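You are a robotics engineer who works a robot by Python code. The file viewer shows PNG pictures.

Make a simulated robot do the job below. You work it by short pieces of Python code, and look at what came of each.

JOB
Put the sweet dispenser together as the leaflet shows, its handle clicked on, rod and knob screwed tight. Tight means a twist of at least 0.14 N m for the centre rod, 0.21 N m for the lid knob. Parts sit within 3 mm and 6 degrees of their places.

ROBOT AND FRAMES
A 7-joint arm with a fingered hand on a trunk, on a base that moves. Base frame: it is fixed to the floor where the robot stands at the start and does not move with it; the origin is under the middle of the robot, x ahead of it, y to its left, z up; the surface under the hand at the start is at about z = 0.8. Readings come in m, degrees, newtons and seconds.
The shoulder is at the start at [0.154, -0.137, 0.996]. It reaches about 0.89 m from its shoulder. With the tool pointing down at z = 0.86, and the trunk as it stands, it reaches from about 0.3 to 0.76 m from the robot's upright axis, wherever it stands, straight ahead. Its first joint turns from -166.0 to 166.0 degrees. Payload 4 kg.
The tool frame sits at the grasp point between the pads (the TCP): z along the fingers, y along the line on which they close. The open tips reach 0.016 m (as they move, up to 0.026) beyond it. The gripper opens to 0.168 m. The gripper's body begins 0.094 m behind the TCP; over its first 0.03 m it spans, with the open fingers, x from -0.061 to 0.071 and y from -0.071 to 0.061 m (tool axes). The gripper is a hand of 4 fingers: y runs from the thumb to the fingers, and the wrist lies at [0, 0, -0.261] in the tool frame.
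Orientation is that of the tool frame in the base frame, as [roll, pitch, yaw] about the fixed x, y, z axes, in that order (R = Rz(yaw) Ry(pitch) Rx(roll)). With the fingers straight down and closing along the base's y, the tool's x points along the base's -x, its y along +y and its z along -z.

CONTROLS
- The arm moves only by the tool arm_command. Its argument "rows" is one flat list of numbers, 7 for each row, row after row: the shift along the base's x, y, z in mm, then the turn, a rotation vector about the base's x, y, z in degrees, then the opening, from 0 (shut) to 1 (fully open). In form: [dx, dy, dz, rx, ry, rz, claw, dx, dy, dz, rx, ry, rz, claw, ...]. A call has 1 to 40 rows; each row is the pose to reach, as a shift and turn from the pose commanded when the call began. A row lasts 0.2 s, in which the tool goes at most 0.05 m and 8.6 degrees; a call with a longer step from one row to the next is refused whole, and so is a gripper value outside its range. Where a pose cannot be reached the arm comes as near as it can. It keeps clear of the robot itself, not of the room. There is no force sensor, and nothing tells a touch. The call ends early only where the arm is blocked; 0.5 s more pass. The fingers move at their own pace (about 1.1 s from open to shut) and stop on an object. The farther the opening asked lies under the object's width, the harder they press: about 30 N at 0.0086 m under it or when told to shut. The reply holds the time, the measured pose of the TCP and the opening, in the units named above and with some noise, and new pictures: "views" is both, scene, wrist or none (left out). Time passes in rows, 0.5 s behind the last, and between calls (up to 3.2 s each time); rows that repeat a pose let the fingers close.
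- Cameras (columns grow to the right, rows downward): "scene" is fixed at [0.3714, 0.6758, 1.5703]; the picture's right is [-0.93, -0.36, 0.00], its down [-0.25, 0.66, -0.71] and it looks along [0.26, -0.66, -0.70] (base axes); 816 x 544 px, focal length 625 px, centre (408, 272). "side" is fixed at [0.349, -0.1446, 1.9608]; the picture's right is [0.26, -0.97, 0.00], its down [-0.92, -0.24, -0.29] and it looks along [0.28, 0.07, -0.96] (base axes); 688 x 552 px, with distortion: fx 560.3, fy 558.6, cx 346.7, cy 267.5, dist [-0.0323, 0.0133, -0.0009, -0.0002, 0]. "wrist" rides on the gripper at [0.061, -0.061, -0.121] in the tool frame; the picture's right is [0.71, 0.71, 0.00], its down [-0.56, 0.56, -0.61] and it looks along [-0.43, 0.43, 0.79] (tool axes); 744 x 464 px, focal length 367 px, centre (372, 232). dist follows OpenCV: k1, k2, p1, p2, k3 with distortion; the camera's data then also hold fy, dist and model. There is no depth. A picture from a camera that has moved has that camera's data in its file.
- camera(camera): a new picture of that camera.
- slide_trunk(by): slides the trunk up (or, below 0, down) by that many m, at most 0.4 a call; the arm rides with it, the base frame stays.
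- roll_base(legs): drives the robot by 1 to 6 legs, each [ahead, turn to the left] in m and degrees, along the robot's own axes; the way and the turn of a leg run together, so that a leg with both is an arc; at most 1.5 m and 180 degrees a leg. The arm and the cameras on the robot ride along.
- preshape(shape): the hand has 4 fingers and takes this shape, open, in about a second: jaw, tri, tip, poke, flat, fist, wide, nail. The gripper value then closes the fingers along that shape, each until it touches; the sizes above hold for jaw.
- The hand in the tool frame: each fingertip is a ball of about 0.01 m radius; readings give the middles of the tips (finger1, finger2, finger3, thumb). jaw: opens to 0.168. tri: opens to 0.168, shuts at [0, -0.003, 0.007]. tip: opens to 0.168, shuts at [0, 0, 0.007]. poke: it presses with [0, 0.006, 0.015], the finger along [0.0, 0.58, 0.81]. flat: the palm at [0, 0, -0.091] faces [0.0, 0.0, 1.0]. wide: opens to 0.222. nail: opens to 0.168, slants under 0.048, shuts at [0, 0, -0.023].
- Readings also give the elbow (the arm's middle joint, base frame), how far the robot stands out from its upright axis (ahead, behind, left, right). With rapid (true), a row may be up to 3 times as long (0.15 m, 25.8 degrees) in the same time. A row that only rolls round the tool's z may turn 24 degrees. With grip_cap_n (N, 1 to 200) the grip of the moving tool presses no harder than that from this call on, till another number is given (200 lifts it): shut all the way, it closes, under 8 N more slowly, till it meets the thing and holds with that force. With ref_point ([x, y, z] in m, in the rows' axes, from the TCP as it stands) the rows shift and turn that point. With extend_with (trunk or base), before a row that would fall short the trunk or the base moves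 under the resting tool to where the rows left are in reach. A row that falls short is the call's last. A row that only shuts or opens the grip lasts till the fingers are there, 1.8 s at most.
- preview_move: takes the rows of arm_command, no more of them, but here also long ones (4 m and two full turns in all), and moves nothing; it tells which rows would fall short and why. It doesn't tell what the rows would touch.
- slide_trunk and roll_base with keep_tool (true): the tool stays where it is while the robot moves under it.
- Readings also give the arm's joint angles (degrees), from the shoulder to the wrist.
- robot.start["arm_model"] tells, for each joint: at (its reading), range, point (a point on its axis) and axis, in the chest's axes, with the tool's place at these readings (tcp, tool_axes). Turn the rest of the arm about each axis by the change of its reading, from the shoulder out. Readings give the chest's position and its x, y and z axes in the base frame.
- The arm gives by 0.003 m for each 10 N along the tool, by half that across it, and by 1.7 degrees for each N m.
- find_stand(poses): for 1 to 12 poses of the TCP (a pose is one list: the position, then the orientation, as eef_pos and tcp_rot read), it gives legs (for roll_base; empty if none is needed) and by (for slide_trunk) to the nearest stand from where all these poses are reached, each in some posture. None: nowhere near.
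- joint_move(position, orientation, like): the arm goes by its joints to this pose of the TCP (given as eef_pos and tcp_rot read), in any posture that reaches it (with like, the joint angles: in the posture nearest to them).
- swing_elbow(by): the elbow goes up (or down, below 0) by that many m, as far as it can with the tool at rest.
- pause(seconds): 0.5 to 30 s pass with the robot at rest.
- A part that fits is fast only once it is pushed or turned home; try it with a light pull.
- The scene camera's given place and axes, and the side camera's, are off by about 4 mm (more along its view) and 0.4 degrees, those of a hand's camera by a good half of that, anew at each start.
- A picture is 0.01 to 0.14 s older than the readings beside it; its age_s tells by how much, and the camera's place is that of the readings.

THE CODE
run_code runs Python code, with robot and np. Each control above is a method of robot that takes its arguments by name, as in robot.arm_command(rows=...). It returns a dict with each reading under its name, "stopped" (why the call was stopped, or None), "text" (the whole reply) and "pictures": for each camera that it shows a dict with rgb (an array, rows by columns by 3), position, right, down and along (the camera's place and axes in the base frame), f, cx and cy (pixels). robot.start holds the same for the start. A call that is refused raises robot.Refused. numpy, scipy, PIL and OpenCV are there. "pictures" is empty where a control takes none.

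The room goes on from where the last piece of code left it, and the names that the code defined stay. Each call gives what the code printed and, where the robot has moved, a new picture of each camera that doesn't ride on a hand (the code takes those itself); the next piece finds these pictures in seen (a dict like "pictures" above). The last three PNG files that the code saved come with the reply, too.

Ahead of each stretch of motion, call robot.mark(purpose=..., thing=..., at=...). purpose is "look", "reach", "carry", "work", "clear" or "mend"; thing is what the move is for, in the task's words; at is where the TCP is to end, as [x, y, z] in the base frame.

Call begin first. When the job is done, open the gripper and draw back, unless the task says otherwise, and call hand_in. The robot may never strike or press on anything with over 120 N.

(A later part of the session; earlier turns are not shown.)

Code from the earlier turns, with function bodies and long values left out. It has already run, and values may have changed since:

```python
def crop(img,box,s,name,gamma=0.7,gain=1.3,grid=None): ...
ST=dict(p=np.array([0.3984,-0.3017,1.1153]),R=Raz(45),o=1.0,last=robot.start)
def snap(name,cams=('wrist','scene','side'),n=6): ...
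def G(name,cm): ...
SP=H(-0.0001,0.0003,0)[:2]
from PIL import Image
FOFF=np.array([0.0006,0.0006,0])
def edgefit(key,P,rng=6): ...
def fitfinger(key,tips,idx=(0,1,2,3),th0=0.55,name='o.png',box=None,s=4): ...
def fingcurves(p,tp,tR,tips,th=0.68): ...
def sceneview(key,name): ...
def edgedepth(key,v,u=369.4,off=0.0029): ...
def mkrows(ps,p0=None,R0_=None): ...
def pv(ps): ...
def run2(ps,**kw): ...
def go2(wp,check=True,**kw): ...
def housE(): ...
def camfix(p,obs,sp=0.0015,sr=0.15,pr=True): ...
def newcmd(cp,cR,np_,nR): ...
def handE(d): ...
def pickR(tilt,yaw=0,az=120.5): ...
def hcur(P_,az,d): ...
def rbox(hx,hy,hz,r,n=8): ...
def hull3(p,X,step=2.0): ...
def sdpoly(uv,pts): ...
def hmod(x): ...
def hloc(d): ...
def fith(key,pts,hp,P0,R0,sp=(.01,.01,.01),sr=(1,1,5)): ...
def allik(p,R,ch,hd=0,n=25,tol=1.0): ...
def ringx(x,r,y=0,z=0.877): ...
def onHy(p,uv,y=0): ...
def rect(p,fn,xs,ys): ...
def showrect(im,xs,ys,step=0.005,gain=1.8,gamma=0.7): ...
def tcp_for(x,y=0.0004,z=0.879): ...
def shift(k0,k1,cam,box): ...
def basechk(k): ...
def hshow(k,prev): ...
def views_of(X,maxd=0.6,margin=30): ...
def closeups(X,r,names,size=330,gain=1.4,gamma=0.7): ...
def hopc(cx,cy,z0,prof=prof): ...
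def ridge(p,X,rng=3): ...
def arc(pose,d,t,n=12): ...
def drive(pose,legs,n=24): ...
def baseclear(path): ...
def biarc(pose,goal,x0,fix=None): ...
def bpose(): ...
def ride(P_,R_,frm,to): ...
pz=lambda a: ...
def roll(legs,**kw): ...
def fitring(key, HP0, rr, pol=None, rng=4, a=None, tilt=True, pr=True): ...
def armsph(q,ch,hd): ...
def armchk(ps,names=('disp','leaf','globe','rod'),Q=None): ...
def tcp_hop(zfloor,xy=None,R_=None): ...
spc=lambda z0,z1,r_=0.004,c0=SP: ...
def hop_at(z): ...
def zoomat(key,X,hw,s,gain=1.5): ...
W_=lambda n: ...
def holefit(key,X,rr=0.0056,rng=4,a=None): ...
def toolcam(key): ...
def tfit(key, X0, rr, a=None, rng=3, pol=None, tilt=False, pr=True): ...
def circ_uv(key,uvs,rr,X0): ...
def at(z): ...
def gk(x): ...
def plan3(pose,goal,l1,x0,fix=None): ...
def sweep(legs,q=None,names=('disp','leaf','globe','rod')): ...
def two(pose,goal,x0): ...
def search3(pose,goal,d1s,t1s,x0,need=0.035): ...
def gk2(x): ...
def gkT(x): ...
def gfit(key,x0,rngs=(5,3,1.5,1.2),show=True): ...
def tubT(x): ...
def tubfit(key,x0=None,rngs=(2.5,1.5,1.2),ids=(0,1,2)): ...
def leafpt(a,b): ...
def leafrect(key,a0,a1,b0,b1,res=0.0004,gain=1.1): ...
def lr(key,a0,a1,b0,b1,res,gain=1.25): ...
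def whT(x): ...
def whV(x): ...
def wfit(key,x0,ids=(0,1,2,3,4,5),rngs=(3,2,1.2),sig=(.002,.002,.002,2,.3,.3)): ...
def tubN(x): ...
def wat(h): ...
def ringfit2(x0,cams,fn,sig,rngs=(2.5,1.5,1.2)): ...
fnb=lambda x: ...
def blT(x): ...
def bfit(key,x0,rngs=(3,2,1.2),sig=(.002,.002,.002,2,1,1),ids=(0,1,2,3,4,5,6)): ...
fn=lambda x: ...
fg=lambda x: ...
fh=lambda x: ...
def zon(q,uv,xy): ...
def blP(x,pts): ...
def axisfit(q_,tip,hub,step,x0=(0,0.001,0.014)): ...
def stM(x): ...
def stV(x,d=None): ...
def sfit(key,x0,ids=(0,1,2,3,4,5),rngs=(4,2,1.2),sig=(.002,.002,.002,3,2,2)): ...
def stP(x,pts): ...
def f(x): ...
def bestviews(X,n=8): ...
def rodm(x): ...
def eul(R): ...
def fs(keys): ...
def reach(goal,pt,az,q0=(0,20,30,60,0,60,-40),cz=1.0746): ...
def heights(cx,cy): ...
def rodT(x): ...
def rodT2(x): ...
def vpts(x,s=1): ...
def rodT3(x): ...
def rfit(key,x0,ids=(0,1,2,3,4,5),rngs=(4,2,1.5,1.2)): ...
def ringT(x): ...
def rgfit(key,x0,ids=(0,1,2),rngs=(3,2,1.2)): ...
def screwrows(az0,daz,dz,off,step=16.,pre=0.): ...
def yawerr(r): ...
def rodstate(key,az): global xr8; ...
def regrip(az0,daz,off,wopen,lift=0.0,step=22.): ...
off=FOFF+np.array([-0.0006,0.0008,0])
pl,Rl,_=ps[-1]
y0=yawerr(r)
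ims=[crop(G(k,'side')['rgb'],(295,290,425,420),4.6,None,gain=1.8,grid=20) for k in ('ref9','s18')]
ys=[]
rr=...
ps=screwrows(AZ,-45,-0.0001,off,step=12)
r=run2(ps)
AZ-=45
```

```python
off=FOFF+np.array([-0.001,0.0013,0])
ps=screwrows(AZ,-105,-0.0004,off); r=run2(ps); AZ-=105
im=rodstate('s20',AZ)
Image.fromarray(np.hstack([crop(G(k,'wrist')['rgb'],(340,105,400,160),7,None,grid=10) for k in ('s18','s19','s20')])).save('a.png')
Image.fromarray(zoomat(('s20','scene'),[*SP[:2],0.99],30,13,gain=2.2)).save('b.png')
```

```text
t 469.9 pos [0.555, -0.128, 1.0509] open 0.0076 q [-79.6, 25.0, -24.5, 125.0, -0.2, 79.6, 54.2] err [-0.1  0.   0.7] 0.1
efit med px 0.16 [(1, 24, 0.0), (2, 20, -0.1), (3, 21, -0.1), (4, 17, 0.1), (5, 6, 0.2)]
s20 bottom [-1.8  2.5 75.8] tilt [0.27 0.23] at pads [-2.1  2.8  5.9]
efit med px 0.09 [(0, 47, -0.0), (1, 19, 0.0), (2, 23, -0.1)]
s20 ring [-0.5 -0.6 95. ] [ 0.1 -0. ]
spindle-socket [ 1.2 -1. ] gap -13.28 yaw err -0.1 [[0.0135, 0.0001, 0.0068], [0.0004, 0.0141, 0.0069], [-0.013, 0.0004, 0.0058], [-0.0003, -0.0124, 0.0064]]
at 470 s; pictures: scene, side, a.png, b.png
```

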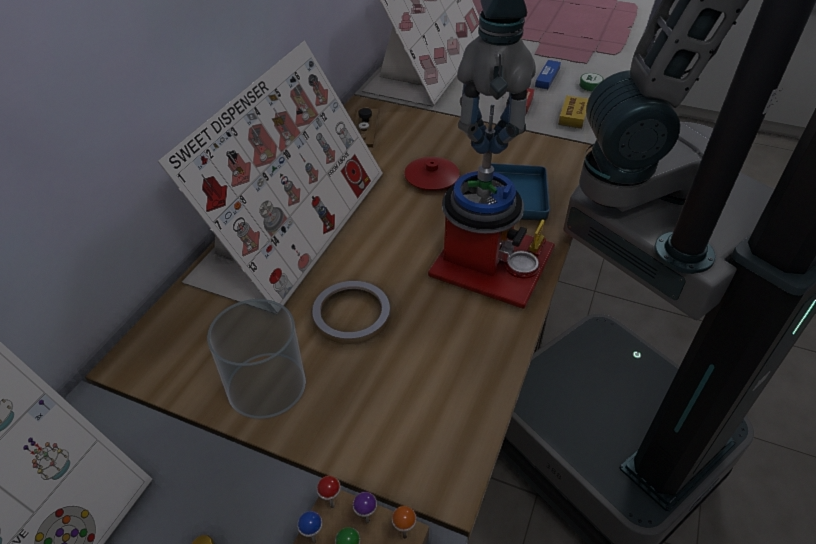

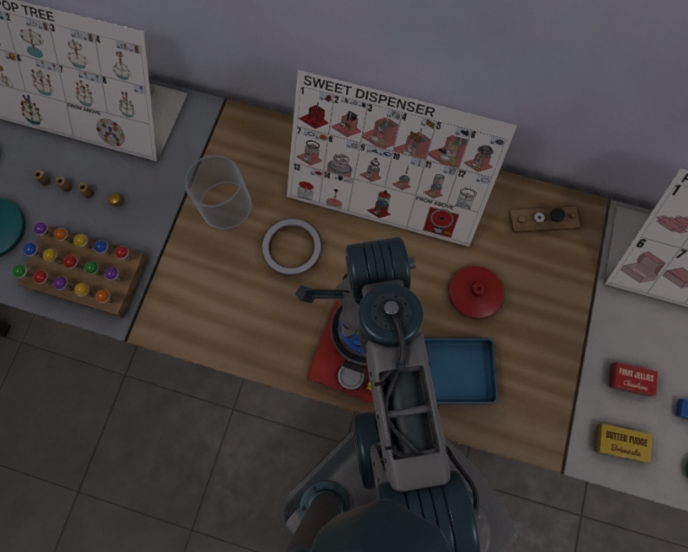

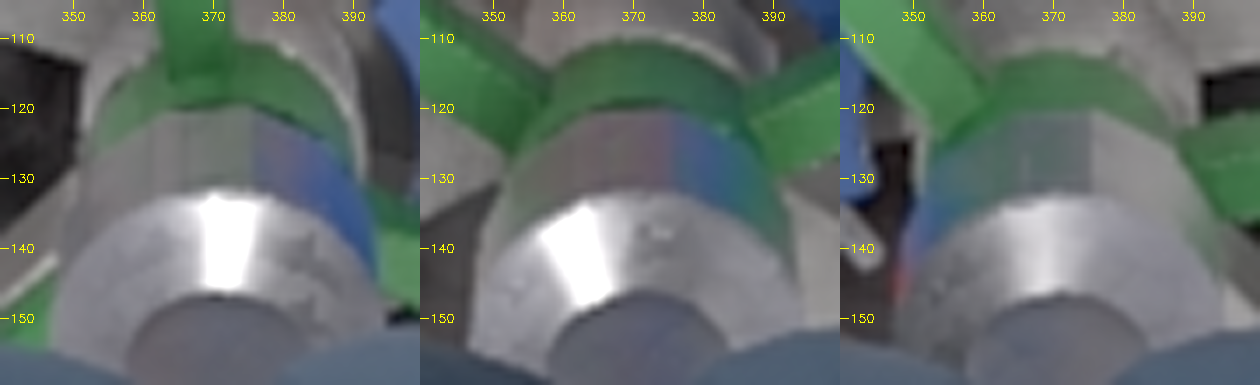

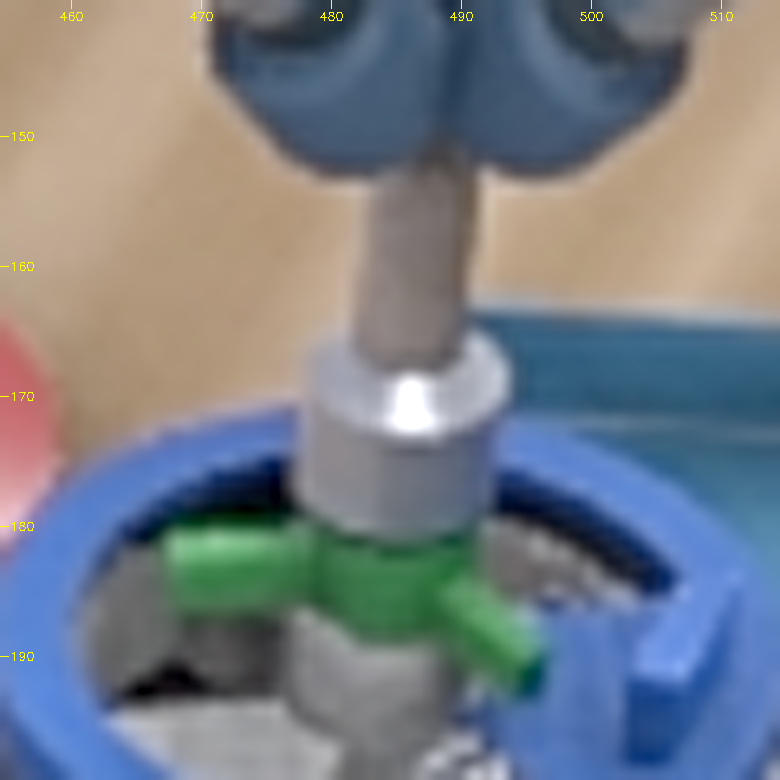

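```python
ps=screwrows(AZ,-95,-0.0004,off); r=run2(ps); AZ-=95
im=rodstate('s21',AZ)
Image.fromarray(np.hstack([crop(G(k,'wrist')['rgb'],(340,105,400,160),7,None,grid=10) for k in ('s19','s20','s21')])).save('a.png')
Image.fromarray(zoomat(('s21','scene'),[*SP[:2],0.99],30,13,gain=2.2)).save('b.png')
```

```text
t 471.7 pos [0.5562, -0.1268, 1.05] open 0.0074 q [-92.4, 45.4, -19.0, 120.7, 0.2, 78.4, 141.4] err [-1.8  1.2  0.2] 0.32
efit med px 0.1 [(1, 30, -0.1), (2, 21, 0.1), (3, 21, 0.0), (4, 11, -0.1), (5, 7, -0.0)]
s21 bottom [-1.4  2.3 75.7] tilt [0.53 0.46] at pads [-2.   2.9  5.7]
efit med px 0.14 [(0, 67, 0.0), (1, 17, -0.0), (2, 22, -0.1)]
s21 ring [-2.5  1.3 94.8] [-0. -0.]
spindle-socket [ 1. -1.] gap -13.29 yaw err -0.3 [[0.0135, 0.0001, 0.0068], [0.0004, 0.0141, 0.0069], [-0.013, 0.0004, 0.0058], [0.0002, -0.0107, 0.0052]]
at 472 s; pictures: scene, side, a.png, b.png
```

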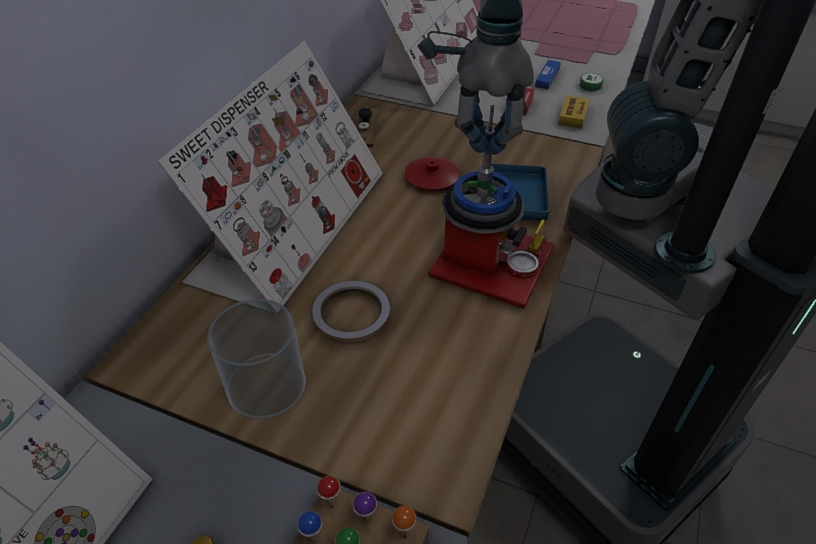

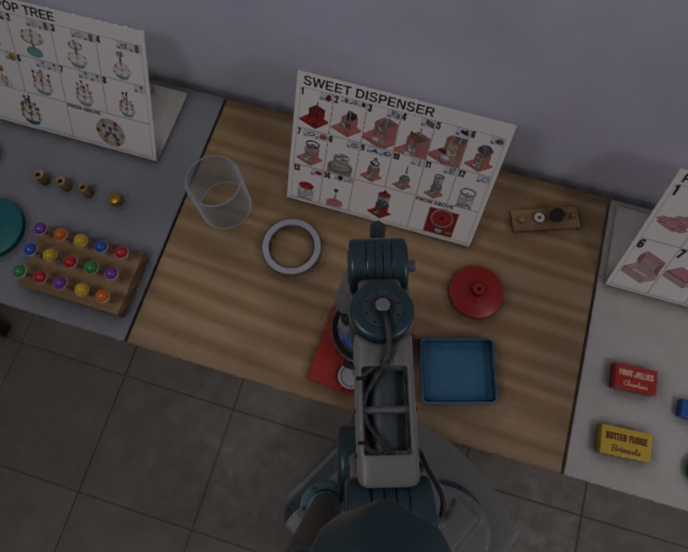

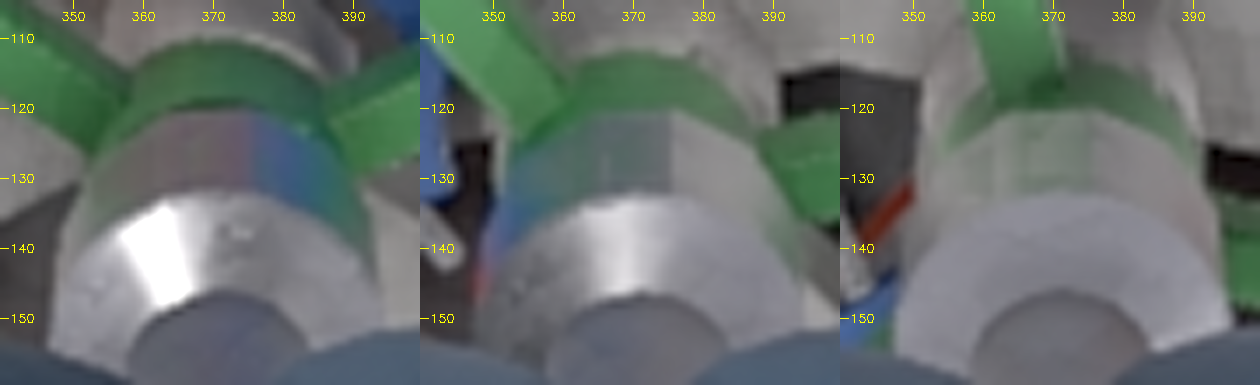

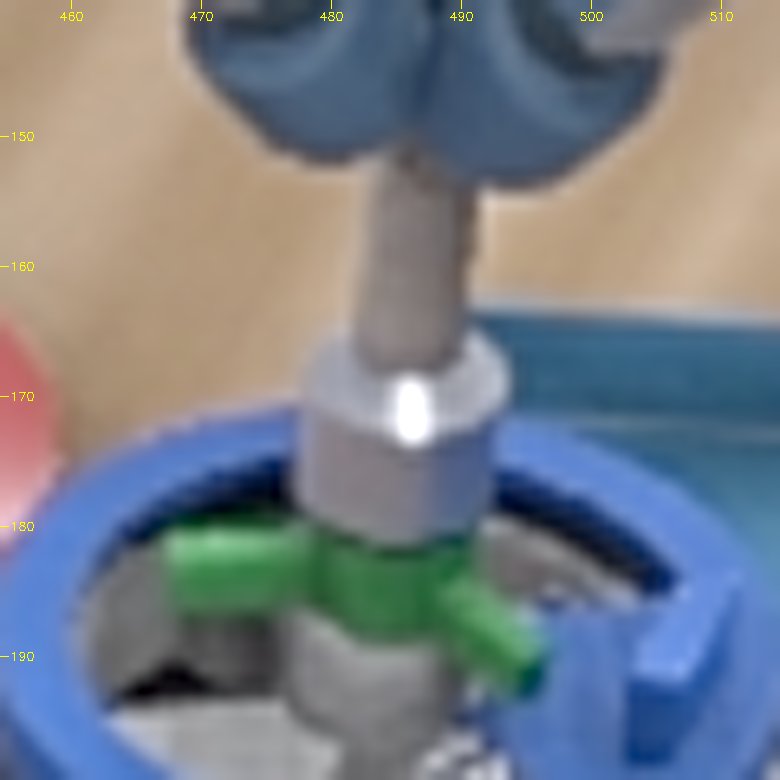

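```python
off0=FOFF+np.array([-0.0002,0.0005,0])
axw=ST['p']+ST['R']@off; print('axis cmd',axw)
ps=regrip(AZ,325,off,0.034,lift=0.0); 
# end centred a little better on the rod
pl,Rl,ol=ps[-1]; dl=Rl@np.array([-0.0012,0.0012,0]); ps=[(p_+dl*min(1,k/(len(ps)-1)),R_,o_) for k,(p_,R_,o_) in enumerate(ps)]; pl=ps[-1][0]
ps+=[(pl,Rl,0.0)]*2
r=run2(ps); AZ+=325
im=rodstate('s22',AZ)
off=FOFF+np.array([-0.0006,0.0009,0])
ps=screwrows(AZ,-105,-0.0004,off); r=run2(ps); AZ-=105
im=rodstate('s23',AZ)
Image.fromarray(np.hstack([crop(G(k,'wrist')['rgb'],(340,105,400,160),7,None,grid=10) for k in ('s21','s22','s23')])).save('a.png')
Image.fromarray(zoomat(('s23','scene'),[*SP[:2],0.99],30,13,gain=2.2)).save('b.png')
```

```text
axis cmd [ 0.55655942 -0.12932608  1.0498    ]
t 477.9 pos [0.5559, -0.1271, 1.0503] open 0.0088 q [-42.3, -39.2, -20.8, 122.2, -1.2, 78.7, -148.0] err [-1.   1.2  0.5] 0.24
efit med px 0.17 [(1, 30, -0.0), (2, 21, 0.1), (3, 21, 0.0), (4, 21, -0.1), (5, 8, -0.0)]
s22 bottom [-0.5  1.2 75.3] tilt [0.62 0.24] at pads [-0.8  2.   5.3]
efit med px 0.12 [(0, 64, 0.0), (1, 19, 0.0), (2, 21, -0.1)]
s22 ring [-1.   1.7 95. ] [0. 0.]
spindle-socket [ 1.1 -0.8] gap -12.72 yaw err -0.1 [[0.0135, -0.0003, 0.0058], [0.0004, 0.0141, 0.0069], [-0.013, 0.0004, 0.0058], [0.0001, -0.0114, 0.0062]]
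t 479.7 pos [0.5549, -0.1309, 1.0503] open 0.0095 q [-59.6, -10.0, -26.4, 126.4, -0.5, 79.7, -55.3] err [-0.8 -0.6  0.9] 0.37
efit med px 0.15 [(1, 27, 0.0), (2, 21, -0.0), (3, 21, 0.0), (4, 20, 0.1), (5, 7, -0.0)]
s23 bottom [-0.5  1.6 75. ] tilt [0.26 0.23] at pads [-0.7  1.9  5. ]
efit med px 0.17 [(0, 38, 0.1), (1, 21, 0.0), (2, 25, -0.1)]
s23 ring [ 1.8  1.9 94.6] [ 0. -0.]
spindle-socket [ 0.7 -0.9] gap -12.72 yaw err -0.3 [[0.0135, -0.0003, 0.0058], [0.0003, 0.0132, 0.006], [-0.0115, -0.0003, 0.0061], [0.0001, -0.0114, 0.0062]]
at 480 s; pictures: scene, side, a.png, b.png
```

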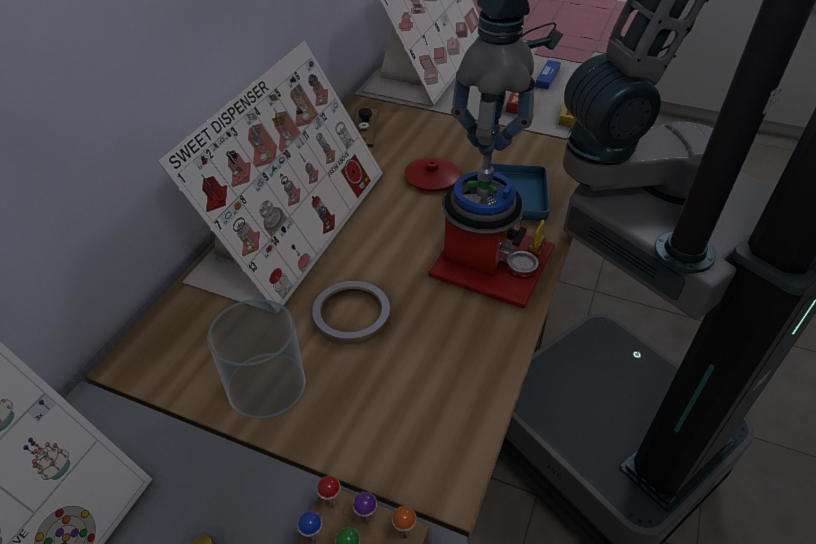

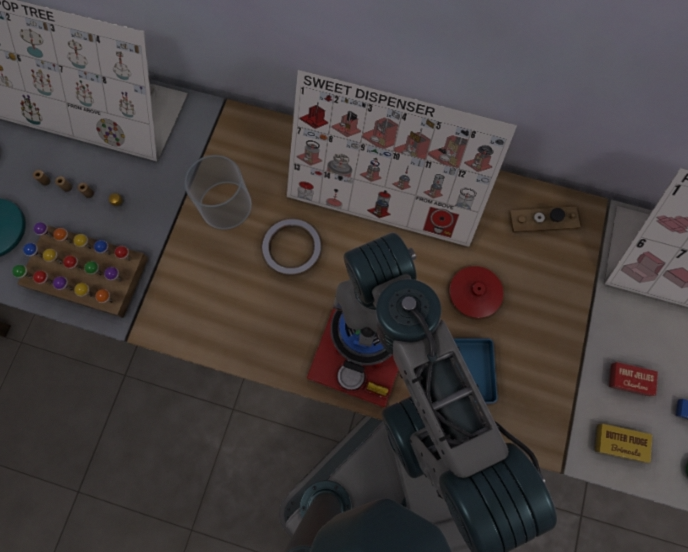

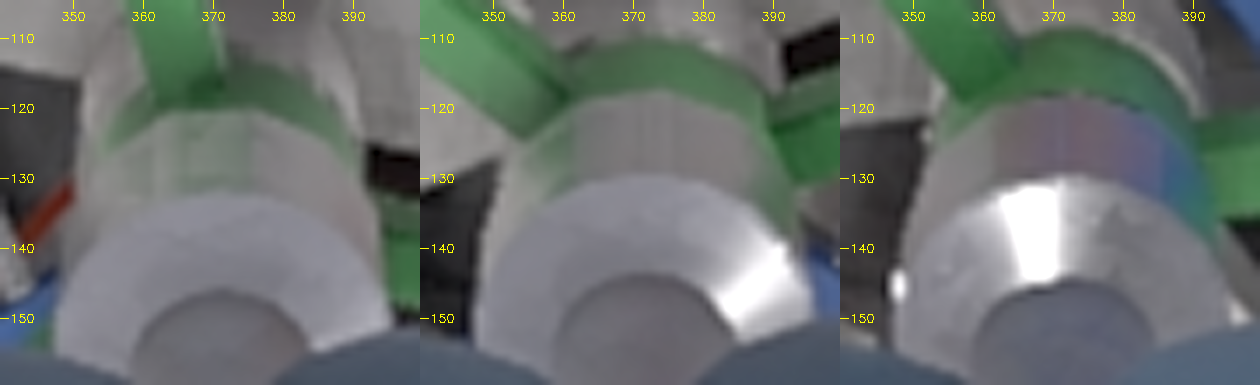

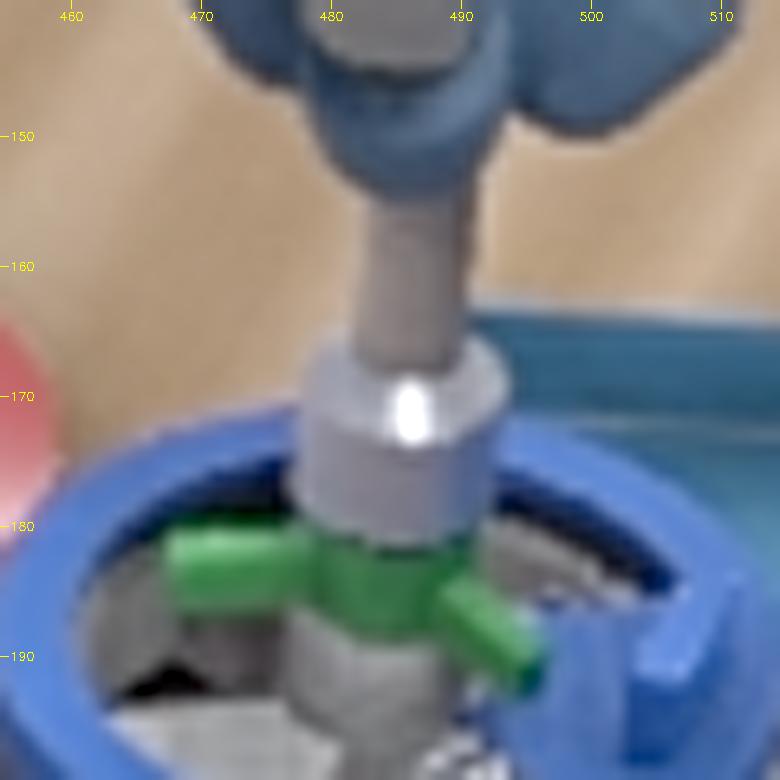

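```python
ps=screwrows(AZ,-105,-0.0004,off); r=run2(ps); AZ-=105
im=rodstate('s24',AZ)
Image.fromarray(np.hstack([crop(G(k,'wrist')['rgb'],(340,105,400,160),7,None,grid=10) for k in ('s22','s23','s24')])).save('a.png')
def hl(key):
    g=G(key,'scene')['rgb'].astype(float).mean(2)[160:178,480:492]; g=np.clip(g-np.percentile(g,85),0,None)**2; yy,xx=np.mgrid[160:178,480:492]; return round((g*yy).sum()/g.sum(),2)
print([(k,hl(k)) for k in ('s8','s9','s10','s11','s14','s15','s16','s18','s19','s20','s21','s22','s23','s24')])
Image.fromarray(zoomat(('s24','scene'),[*SP[:2],0.99],30,13,gain=2.2)).save('b.png')
```

```text
t 481.6 pos [0.5543, -0.1298, 1.0502] open 0.0095 q [-76.8, 20.0, -25.4, 125.7, 0.1, 79.7, 36.4] err [ 0.2 -1.2  1.2] 0.51
efit med px 0.15 [(1, 28, 0.0), (2, 21, -0.1), (3, 21, -0.0), (4, 17, 0.1), (5, 7, 0.3)]
s24 bottom [-0.9  2.  75.6] tilt [0.19 0.16] at pads [-1.1  2.2  5.6]
efit med px 0.09 [(0, 48, 0.0), (1, 21, -0.0), (2, 25, 0.0)]
s24 ring [ 1.  -0.7 94.1] [0. 0.]
spindle-socket [ 1.1 -0.9] gap -13.95 yaw err -0.5 [[0.0126, -0.0006, 0.0062], [0.0005, 0.0144, 0.0067], [-0.0115, -0.0003, 0.0061], [0.0001, -0.0114, 0.0062]]
[('s8', np.float64(169.52)), ('s9', np.float64(169.92)), ('s10', np.float64(169.68)), ('s11', np.float64(169.95)), ('s14', np.float64(170.14)), ('s15', np.float64(170.49)), ('s16', np.float64(170.84)), ('s18', np.float64(170.68)), ('s19', np.float64(170.65)), ('s20', np.float64(170.91)), ('s21', np.float64(171.25)), ('s22', np.float64(171.3)), ('s23', np.float64(171.45)), ('s24', np.float64(171.72))]
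at 482 s; pictures: scene, side, a.png, b.png
```

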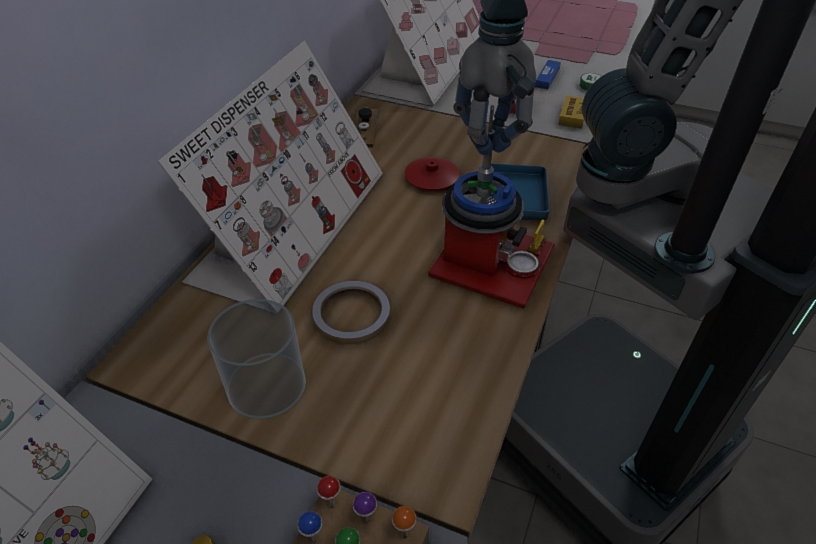

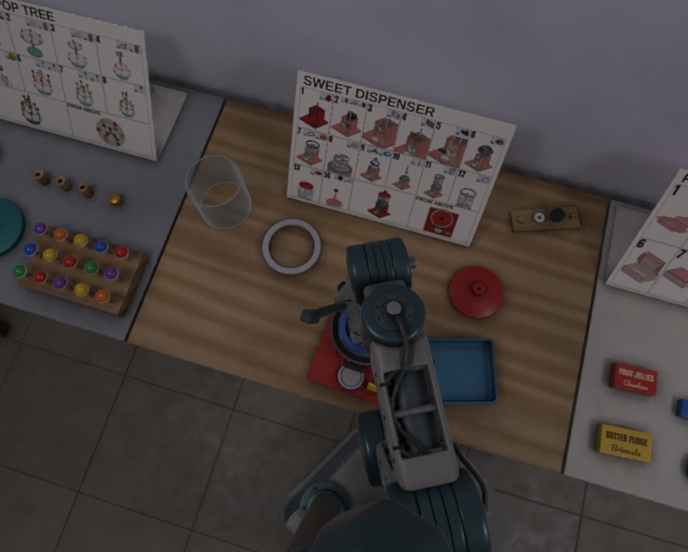

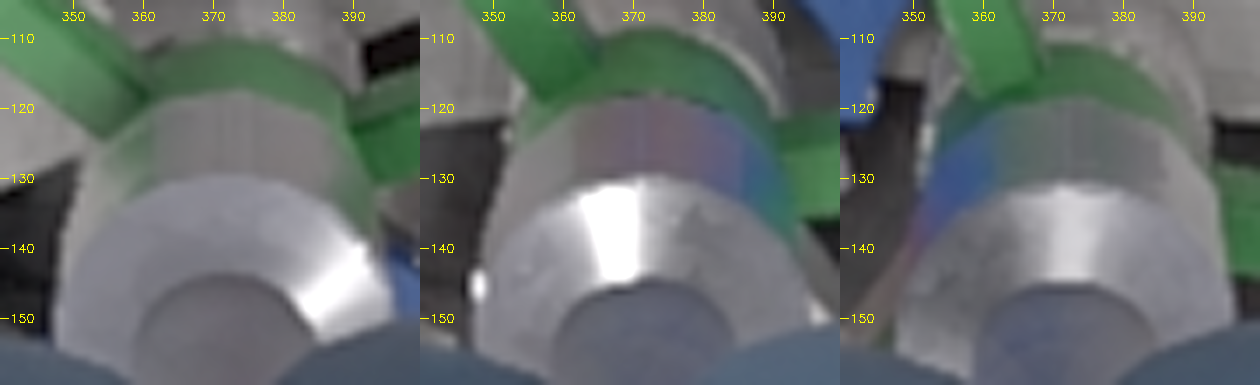

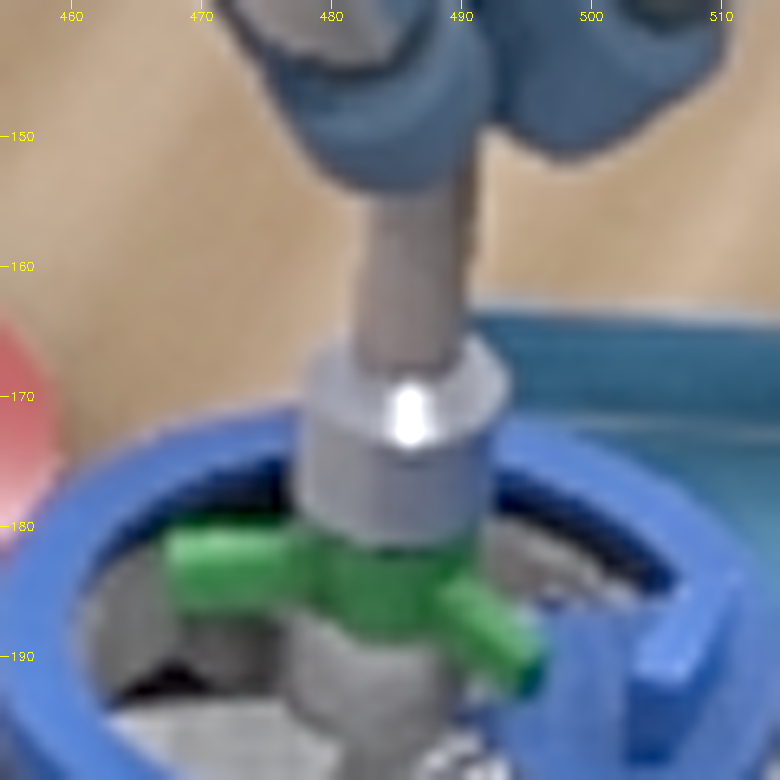

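```python
ps=screwrows(AZ,-115,-0.0004,off); r=run2(ps); AZ-=115
im=rodstate('s25',AZ)
Image.fromarray(np.hstack([crop(G(k,'wrist')['rgb'],(340,105,400,160),7,None,grid=10) for k in ('s23','s24','s25')])).save('a.png')
print(hl('s25'))
Image.fromarray(zoomat(('s25','scene'),[*SP[:2],0.99],30,13,gain=2.2)).save('b.png')
```

```text
t 483.6 pos [0.5555, -0.1288, 1.0502] open 0.0095 q [-92.8, 45.4, -19.1, 121.0, 1.0, 78.2, 141.1] err [-0.9 -1.2  1.6] 0.37
efit med px 0.13 [(1, 30, -0.1), (2, 21, 0.1), (3, 21, 0.0), (4, 12, -0.1), (5, 8, -0.0)]
s25 bottom [-0.7  1.7 75.8] tilt [0.54 0.23] at pads [-1.   2.3  5.8]
efit med px 0.14 [(0, 67, 0.1), (1, 17, -0.1), (2, 22, -0.1)]
s25 ring [-1.8  0.8 93.9] [-0. -0.]
spindle-socket [ 1.  -0.9] gap -14.32 yaw err -0.3 [[0.0139, 0.0005, 0.0061], [0.0005, 0.0144, 0.0067], [-0.0115, -0.0003, 0.0061], [0.0001, -0.0114, 0.0062]]
171.64
at 484 s; pictures: scene, side, a.png, b.png
```

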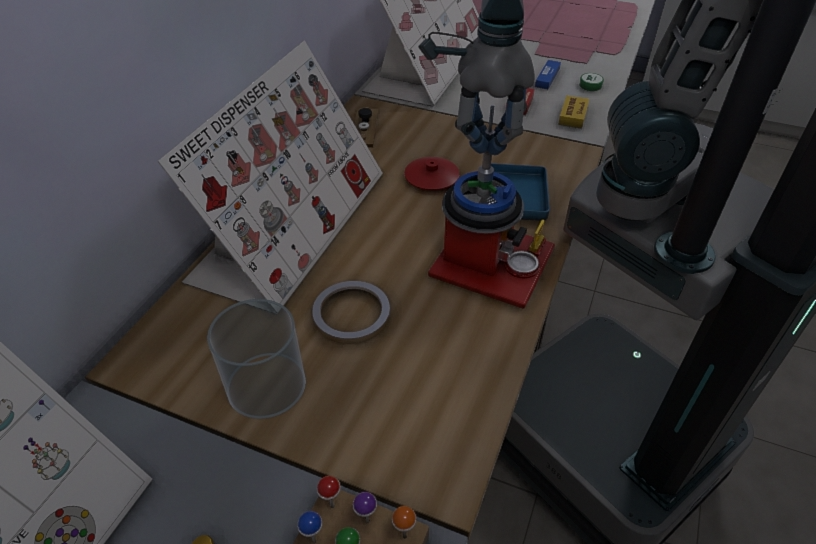

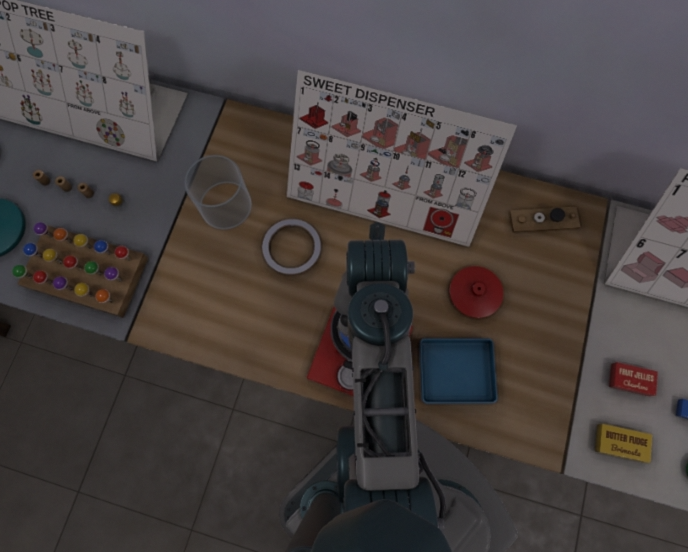

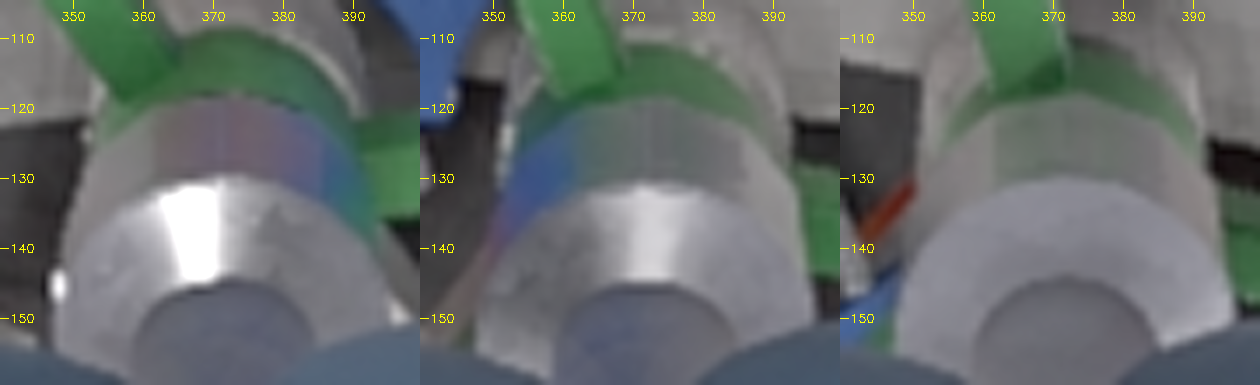

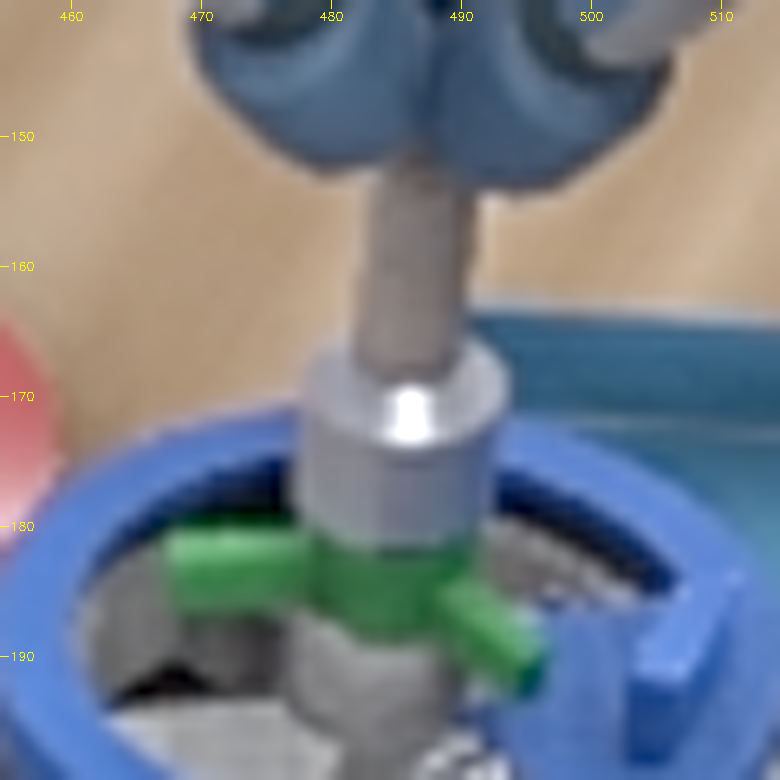

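```python
ps=regrip(AZ,325,off,0.034,lift=0.0); 
pl,Rl,ol=ps[-1]; dl=Rl@np.array([-0.0004,0.0006,0]); ps=[(p_+dl*min(1,k/(len(ps)-1)),R_,o_) for k,(p_,R_,o_) in enumerate(ps)]; pl=ps[-1][0]
ps+=[(pl,Rl,0.0)]*2
r=run2(ps); AZ+=325
im=rodstate('s26',AZ)
ps=screwrows(AZ,-105,-0.0003,off); r=run2(ps); AZ-=105
im=rodstate('s27',AZ)
Image.fromarray(np.hstack([crop(G(k,'wrist')['rgb'],(340,105,400,160),7,None,grid=10) for k in ('s25','s26','s27')])).save('a.png')
print(hl('s26'),hl('s27'))
Image.fromarray(zoomat(('s27','scene'),[*SP[:2],0.99],30,13,gain=2.2)).save('b.png')
```

```text
t 490.0 pos [0.5553, -0.1293, 1.05] open 0.011 q [-44.0, -38.1, -21.6, 123.1, 1.2, 78.6, -149.7] err [-0.9 -1.1  1.4] 0.36
efit med px 0.15 [(1, 28, 0.0), (2, 21, 0.1), (3, 21, 0.1), (4, 18, -0.1), (5, 7, -0.1)]
s26 bottom [-0.8  0.6 75. ] tilt [ 0.34 -0.17] at pads [-0.5  1.   5. ]
efit med px 0.13 [(0, 63, 0.0), (1, 19, -0.0), (2, 20, -0.1)]
s26 ring [-1.5  1.1 93.7] [ 0. -0.]
spindle-socket [ 0.9 -0.7] gap -13.74 yaw err -0.2 [[0.0139, 0.0005, 0.0061], [0.0003, 0.0126, 0.0062], [-0.0115, -0.0003, 0.0061], [0.0, -0.0131, 0.0057]]
t 491.9 pos [0.5552, -0.1295, 1.0498] open 0.0111 q [-59.1, -11.4, -26.5, 126.7, -0.1, 79.3, -54.8] err [0.2 0.7 1.5] 0.54
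efit med px 0.16 [(1, 27, 0.0), (2, 21, -0.0), (3, 21, 0.1), (4, 19, 0.0), (5, 7, -0.0)]
s27 bottom [-0.1  0.4 74.1] tilt [0.29 0.29] at pads [-0.5  0.8  4.1]
efit med px 0.17 [(0, 37, 0.1), (1, 21, -0.0), (2, 19, -0.1)]
s27 ring [ 2.1  1.  93.2] [0. 0.]
spindle-socket [ 0.6 -0.7] gap -13.31 yaw err -0.4 [[0.0139, 0.0005, 0.0061], [0.0003, 0.0126, 0.0062], [-0.0115, -0.0003, 0.0061], [0.0003, -0.013, 0.0052]]
171.63 171.99
at 492 s; pictures: scene, side, a.png, b.png
```

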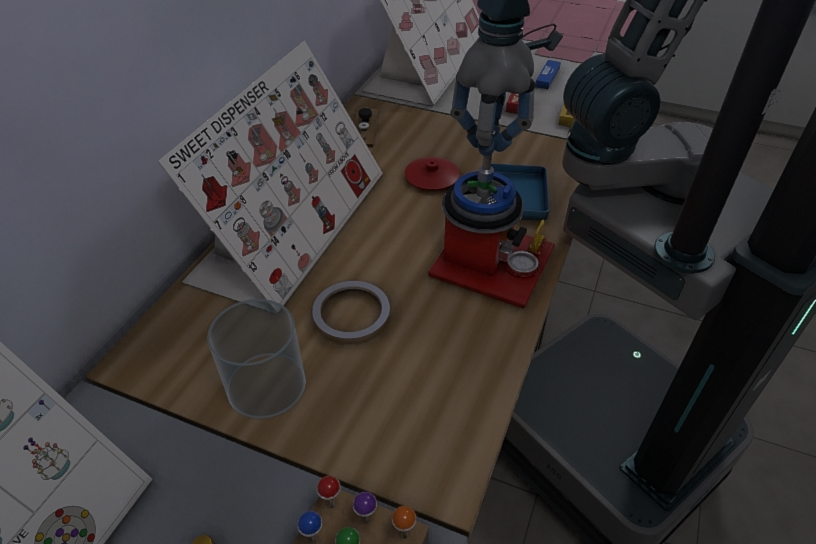

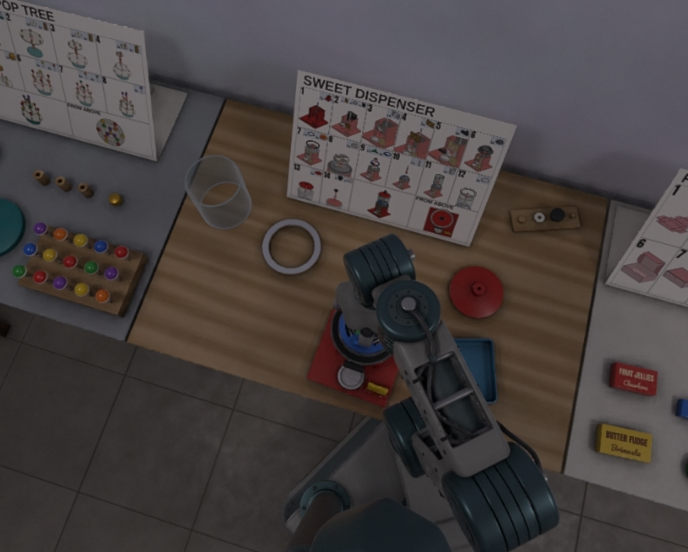

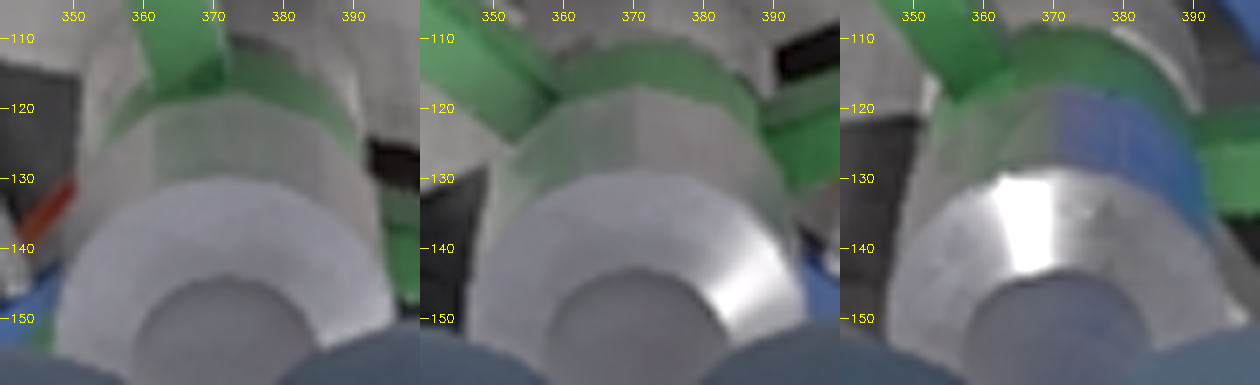

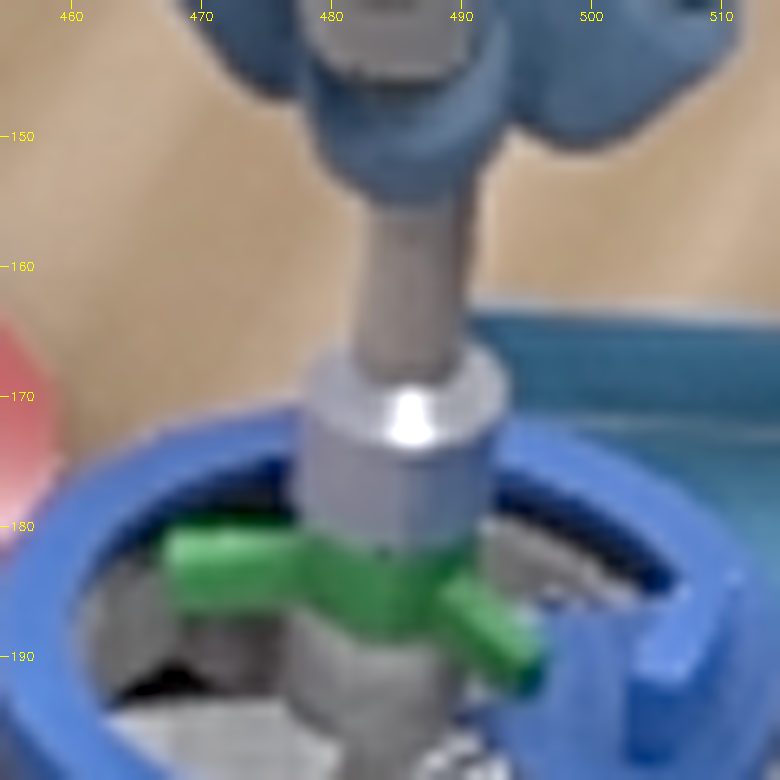

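```python
off=FOFF+np.array([-0.0003,0.0004,0])
ps=screwrows(AZ,-75,-0.0002,off,step=13); r=run2(ps); AZ-=75
im=rodstate('s28',AZ)
Image.fromarray(np.hstack([crop(G(k,'wrist')['rgb'],(340,105,400,160),7,None,grid=10) for k in ('s26','s27','s28')])).save('a.png')
print(hl('s28'))
Image.fromarray(zoomat(('s28','scene'),[*SP[:2],0.99],30,13,gain=2.2)).save('b.png')
```

```text
t 493.5 pos [0.5538, -0.1303, 1.0482] open 0.0114 q [-71.3, 10.7, -26.6, 126.8, -0.3, 79.6, 9.7] err [ 0.1 -0.5  0.1] 0.46
efit med px 0.16 [(1, 25, 0.0), (2, 21, 0.1), (3, 21, 0.1), (4, 16, -0.0), (5, 7, -0.1)]
s28 bottom [-0.9  1.5 74.1] tilt [ 0.09 -0.11] at pads [-0.7  1.6  4.1]
efit med px 0.14 [(0, 49, 0.1), (1, 22, -0.1), (2, 23, -0.1)]
s28 ring [ 1.2 -0.5 93.2] [ 0. -0.]
spindle-socket [ 0.4 -0.8] gap -13.29 yaw err 0.4 [[0.0125, -0.0004, 0.0065], [0.0003, 0.0144, 0.0062], [-0.013, 0.0008, 0.006], [0.0001, -0.013, 0.0051]]
171.92
at 493 s; pictures: scene, side, a.png, b.png
```

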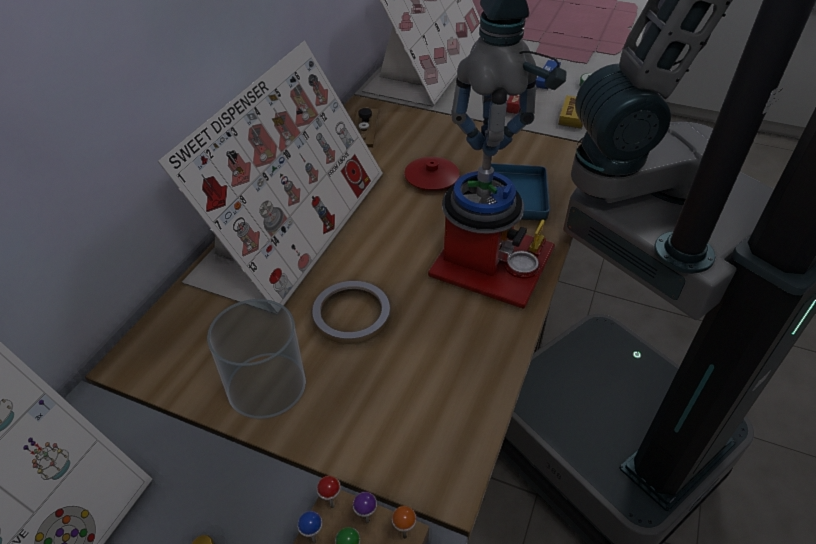

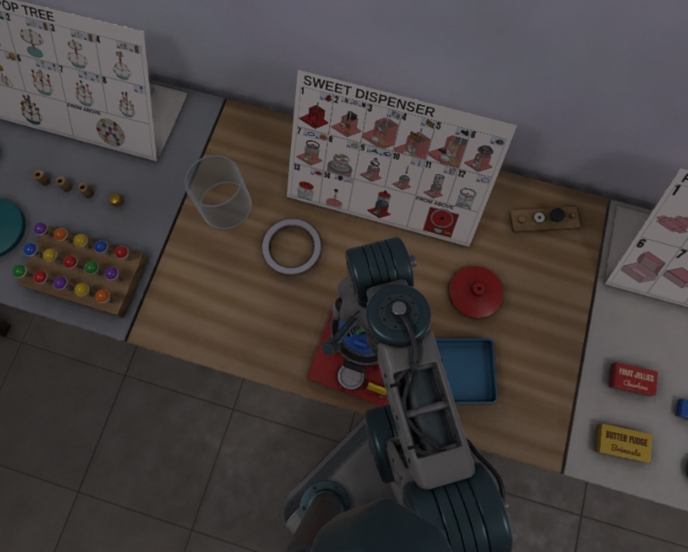

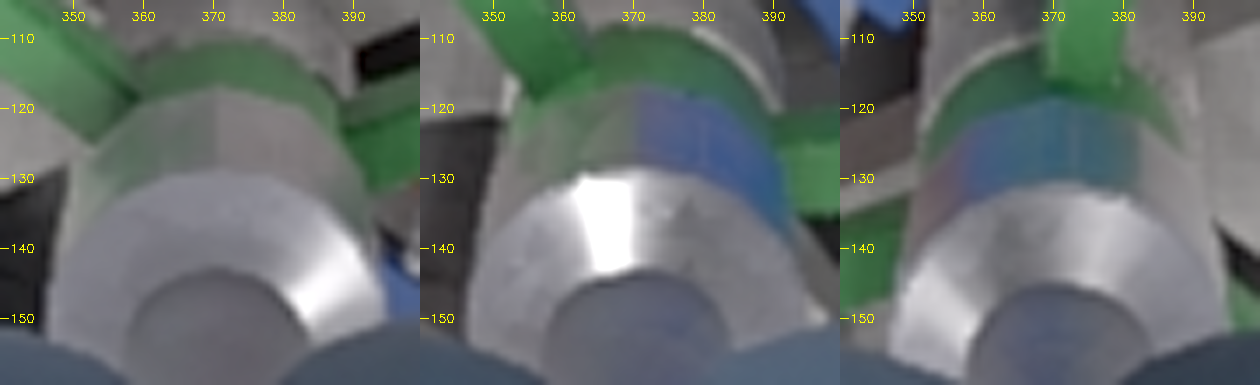

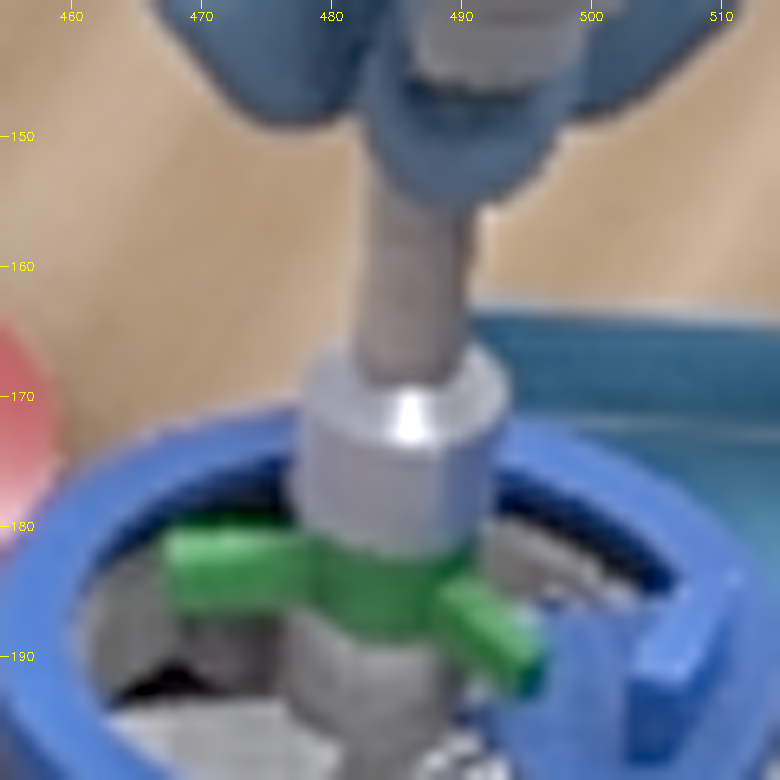

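```python
ps=screwrows(AZ,-45,-0.0001,off,step=12); r=run2(ps); AZ-=45
im=rodstate('s29',AZ)
Image.fromarray(np.hstack([crop(G(k,'wrist')['rgb'],(340,105,400,160),7,None,grid=10) for k in ('s27','s28','s29')])).save('a.png')
print(hl('s29'))
Image.fromarray(np.hstack([zoomat((k,'scene'),[*SP[:2],0.98],22,9,gain=2.2) for k in ('s27','s28','s29')])).save('b.png')
Image.fromarray(np.hstack([crop(G(k,'wrist')['rgb'],(250,100,490,380),1.8,None,grid=20) for k in ('s27','s28','s29')])).save('c.png')
```

```text
t 494.7 pos [0.5515, -0.1278, 1.0491] open 0.01 q [-79.6, 24.1, -25.2, 125.8, 0.7, 79.1, 48.1] err [-2.   1.3  1.1] 1.05
efit med px 0.29 [(1, 11, 0.2), (2, 13, 0.0), (3, 5, -0.1), (4, 14, -0.2), (5, 4, -0.4)]
s29 bottom [-0.8  0.8 71.5] tilt [-1.22 -0.93] at pads [ 0.3 -0.6  1.5]
efit med px 0.35 [(0, 25, -0.0), (1, 1, -0.1), (2, 18, 0.2)]
s29 ring [ 0.3  0.  93.9] [-0.1  0.1]
spindle-socket [0.8 1.2] gap -10.06 yaw err 1.0 [[0.0118, 0.0001, 0.0043], [0.0002, 0.0169, 0.0083], [-0.0125, 0.0005, 0.0057], [0.0004, -0.0092, 0.004]]
171.9
at 495 s; pictures: scene, side, a.png, b.png, c.png
```

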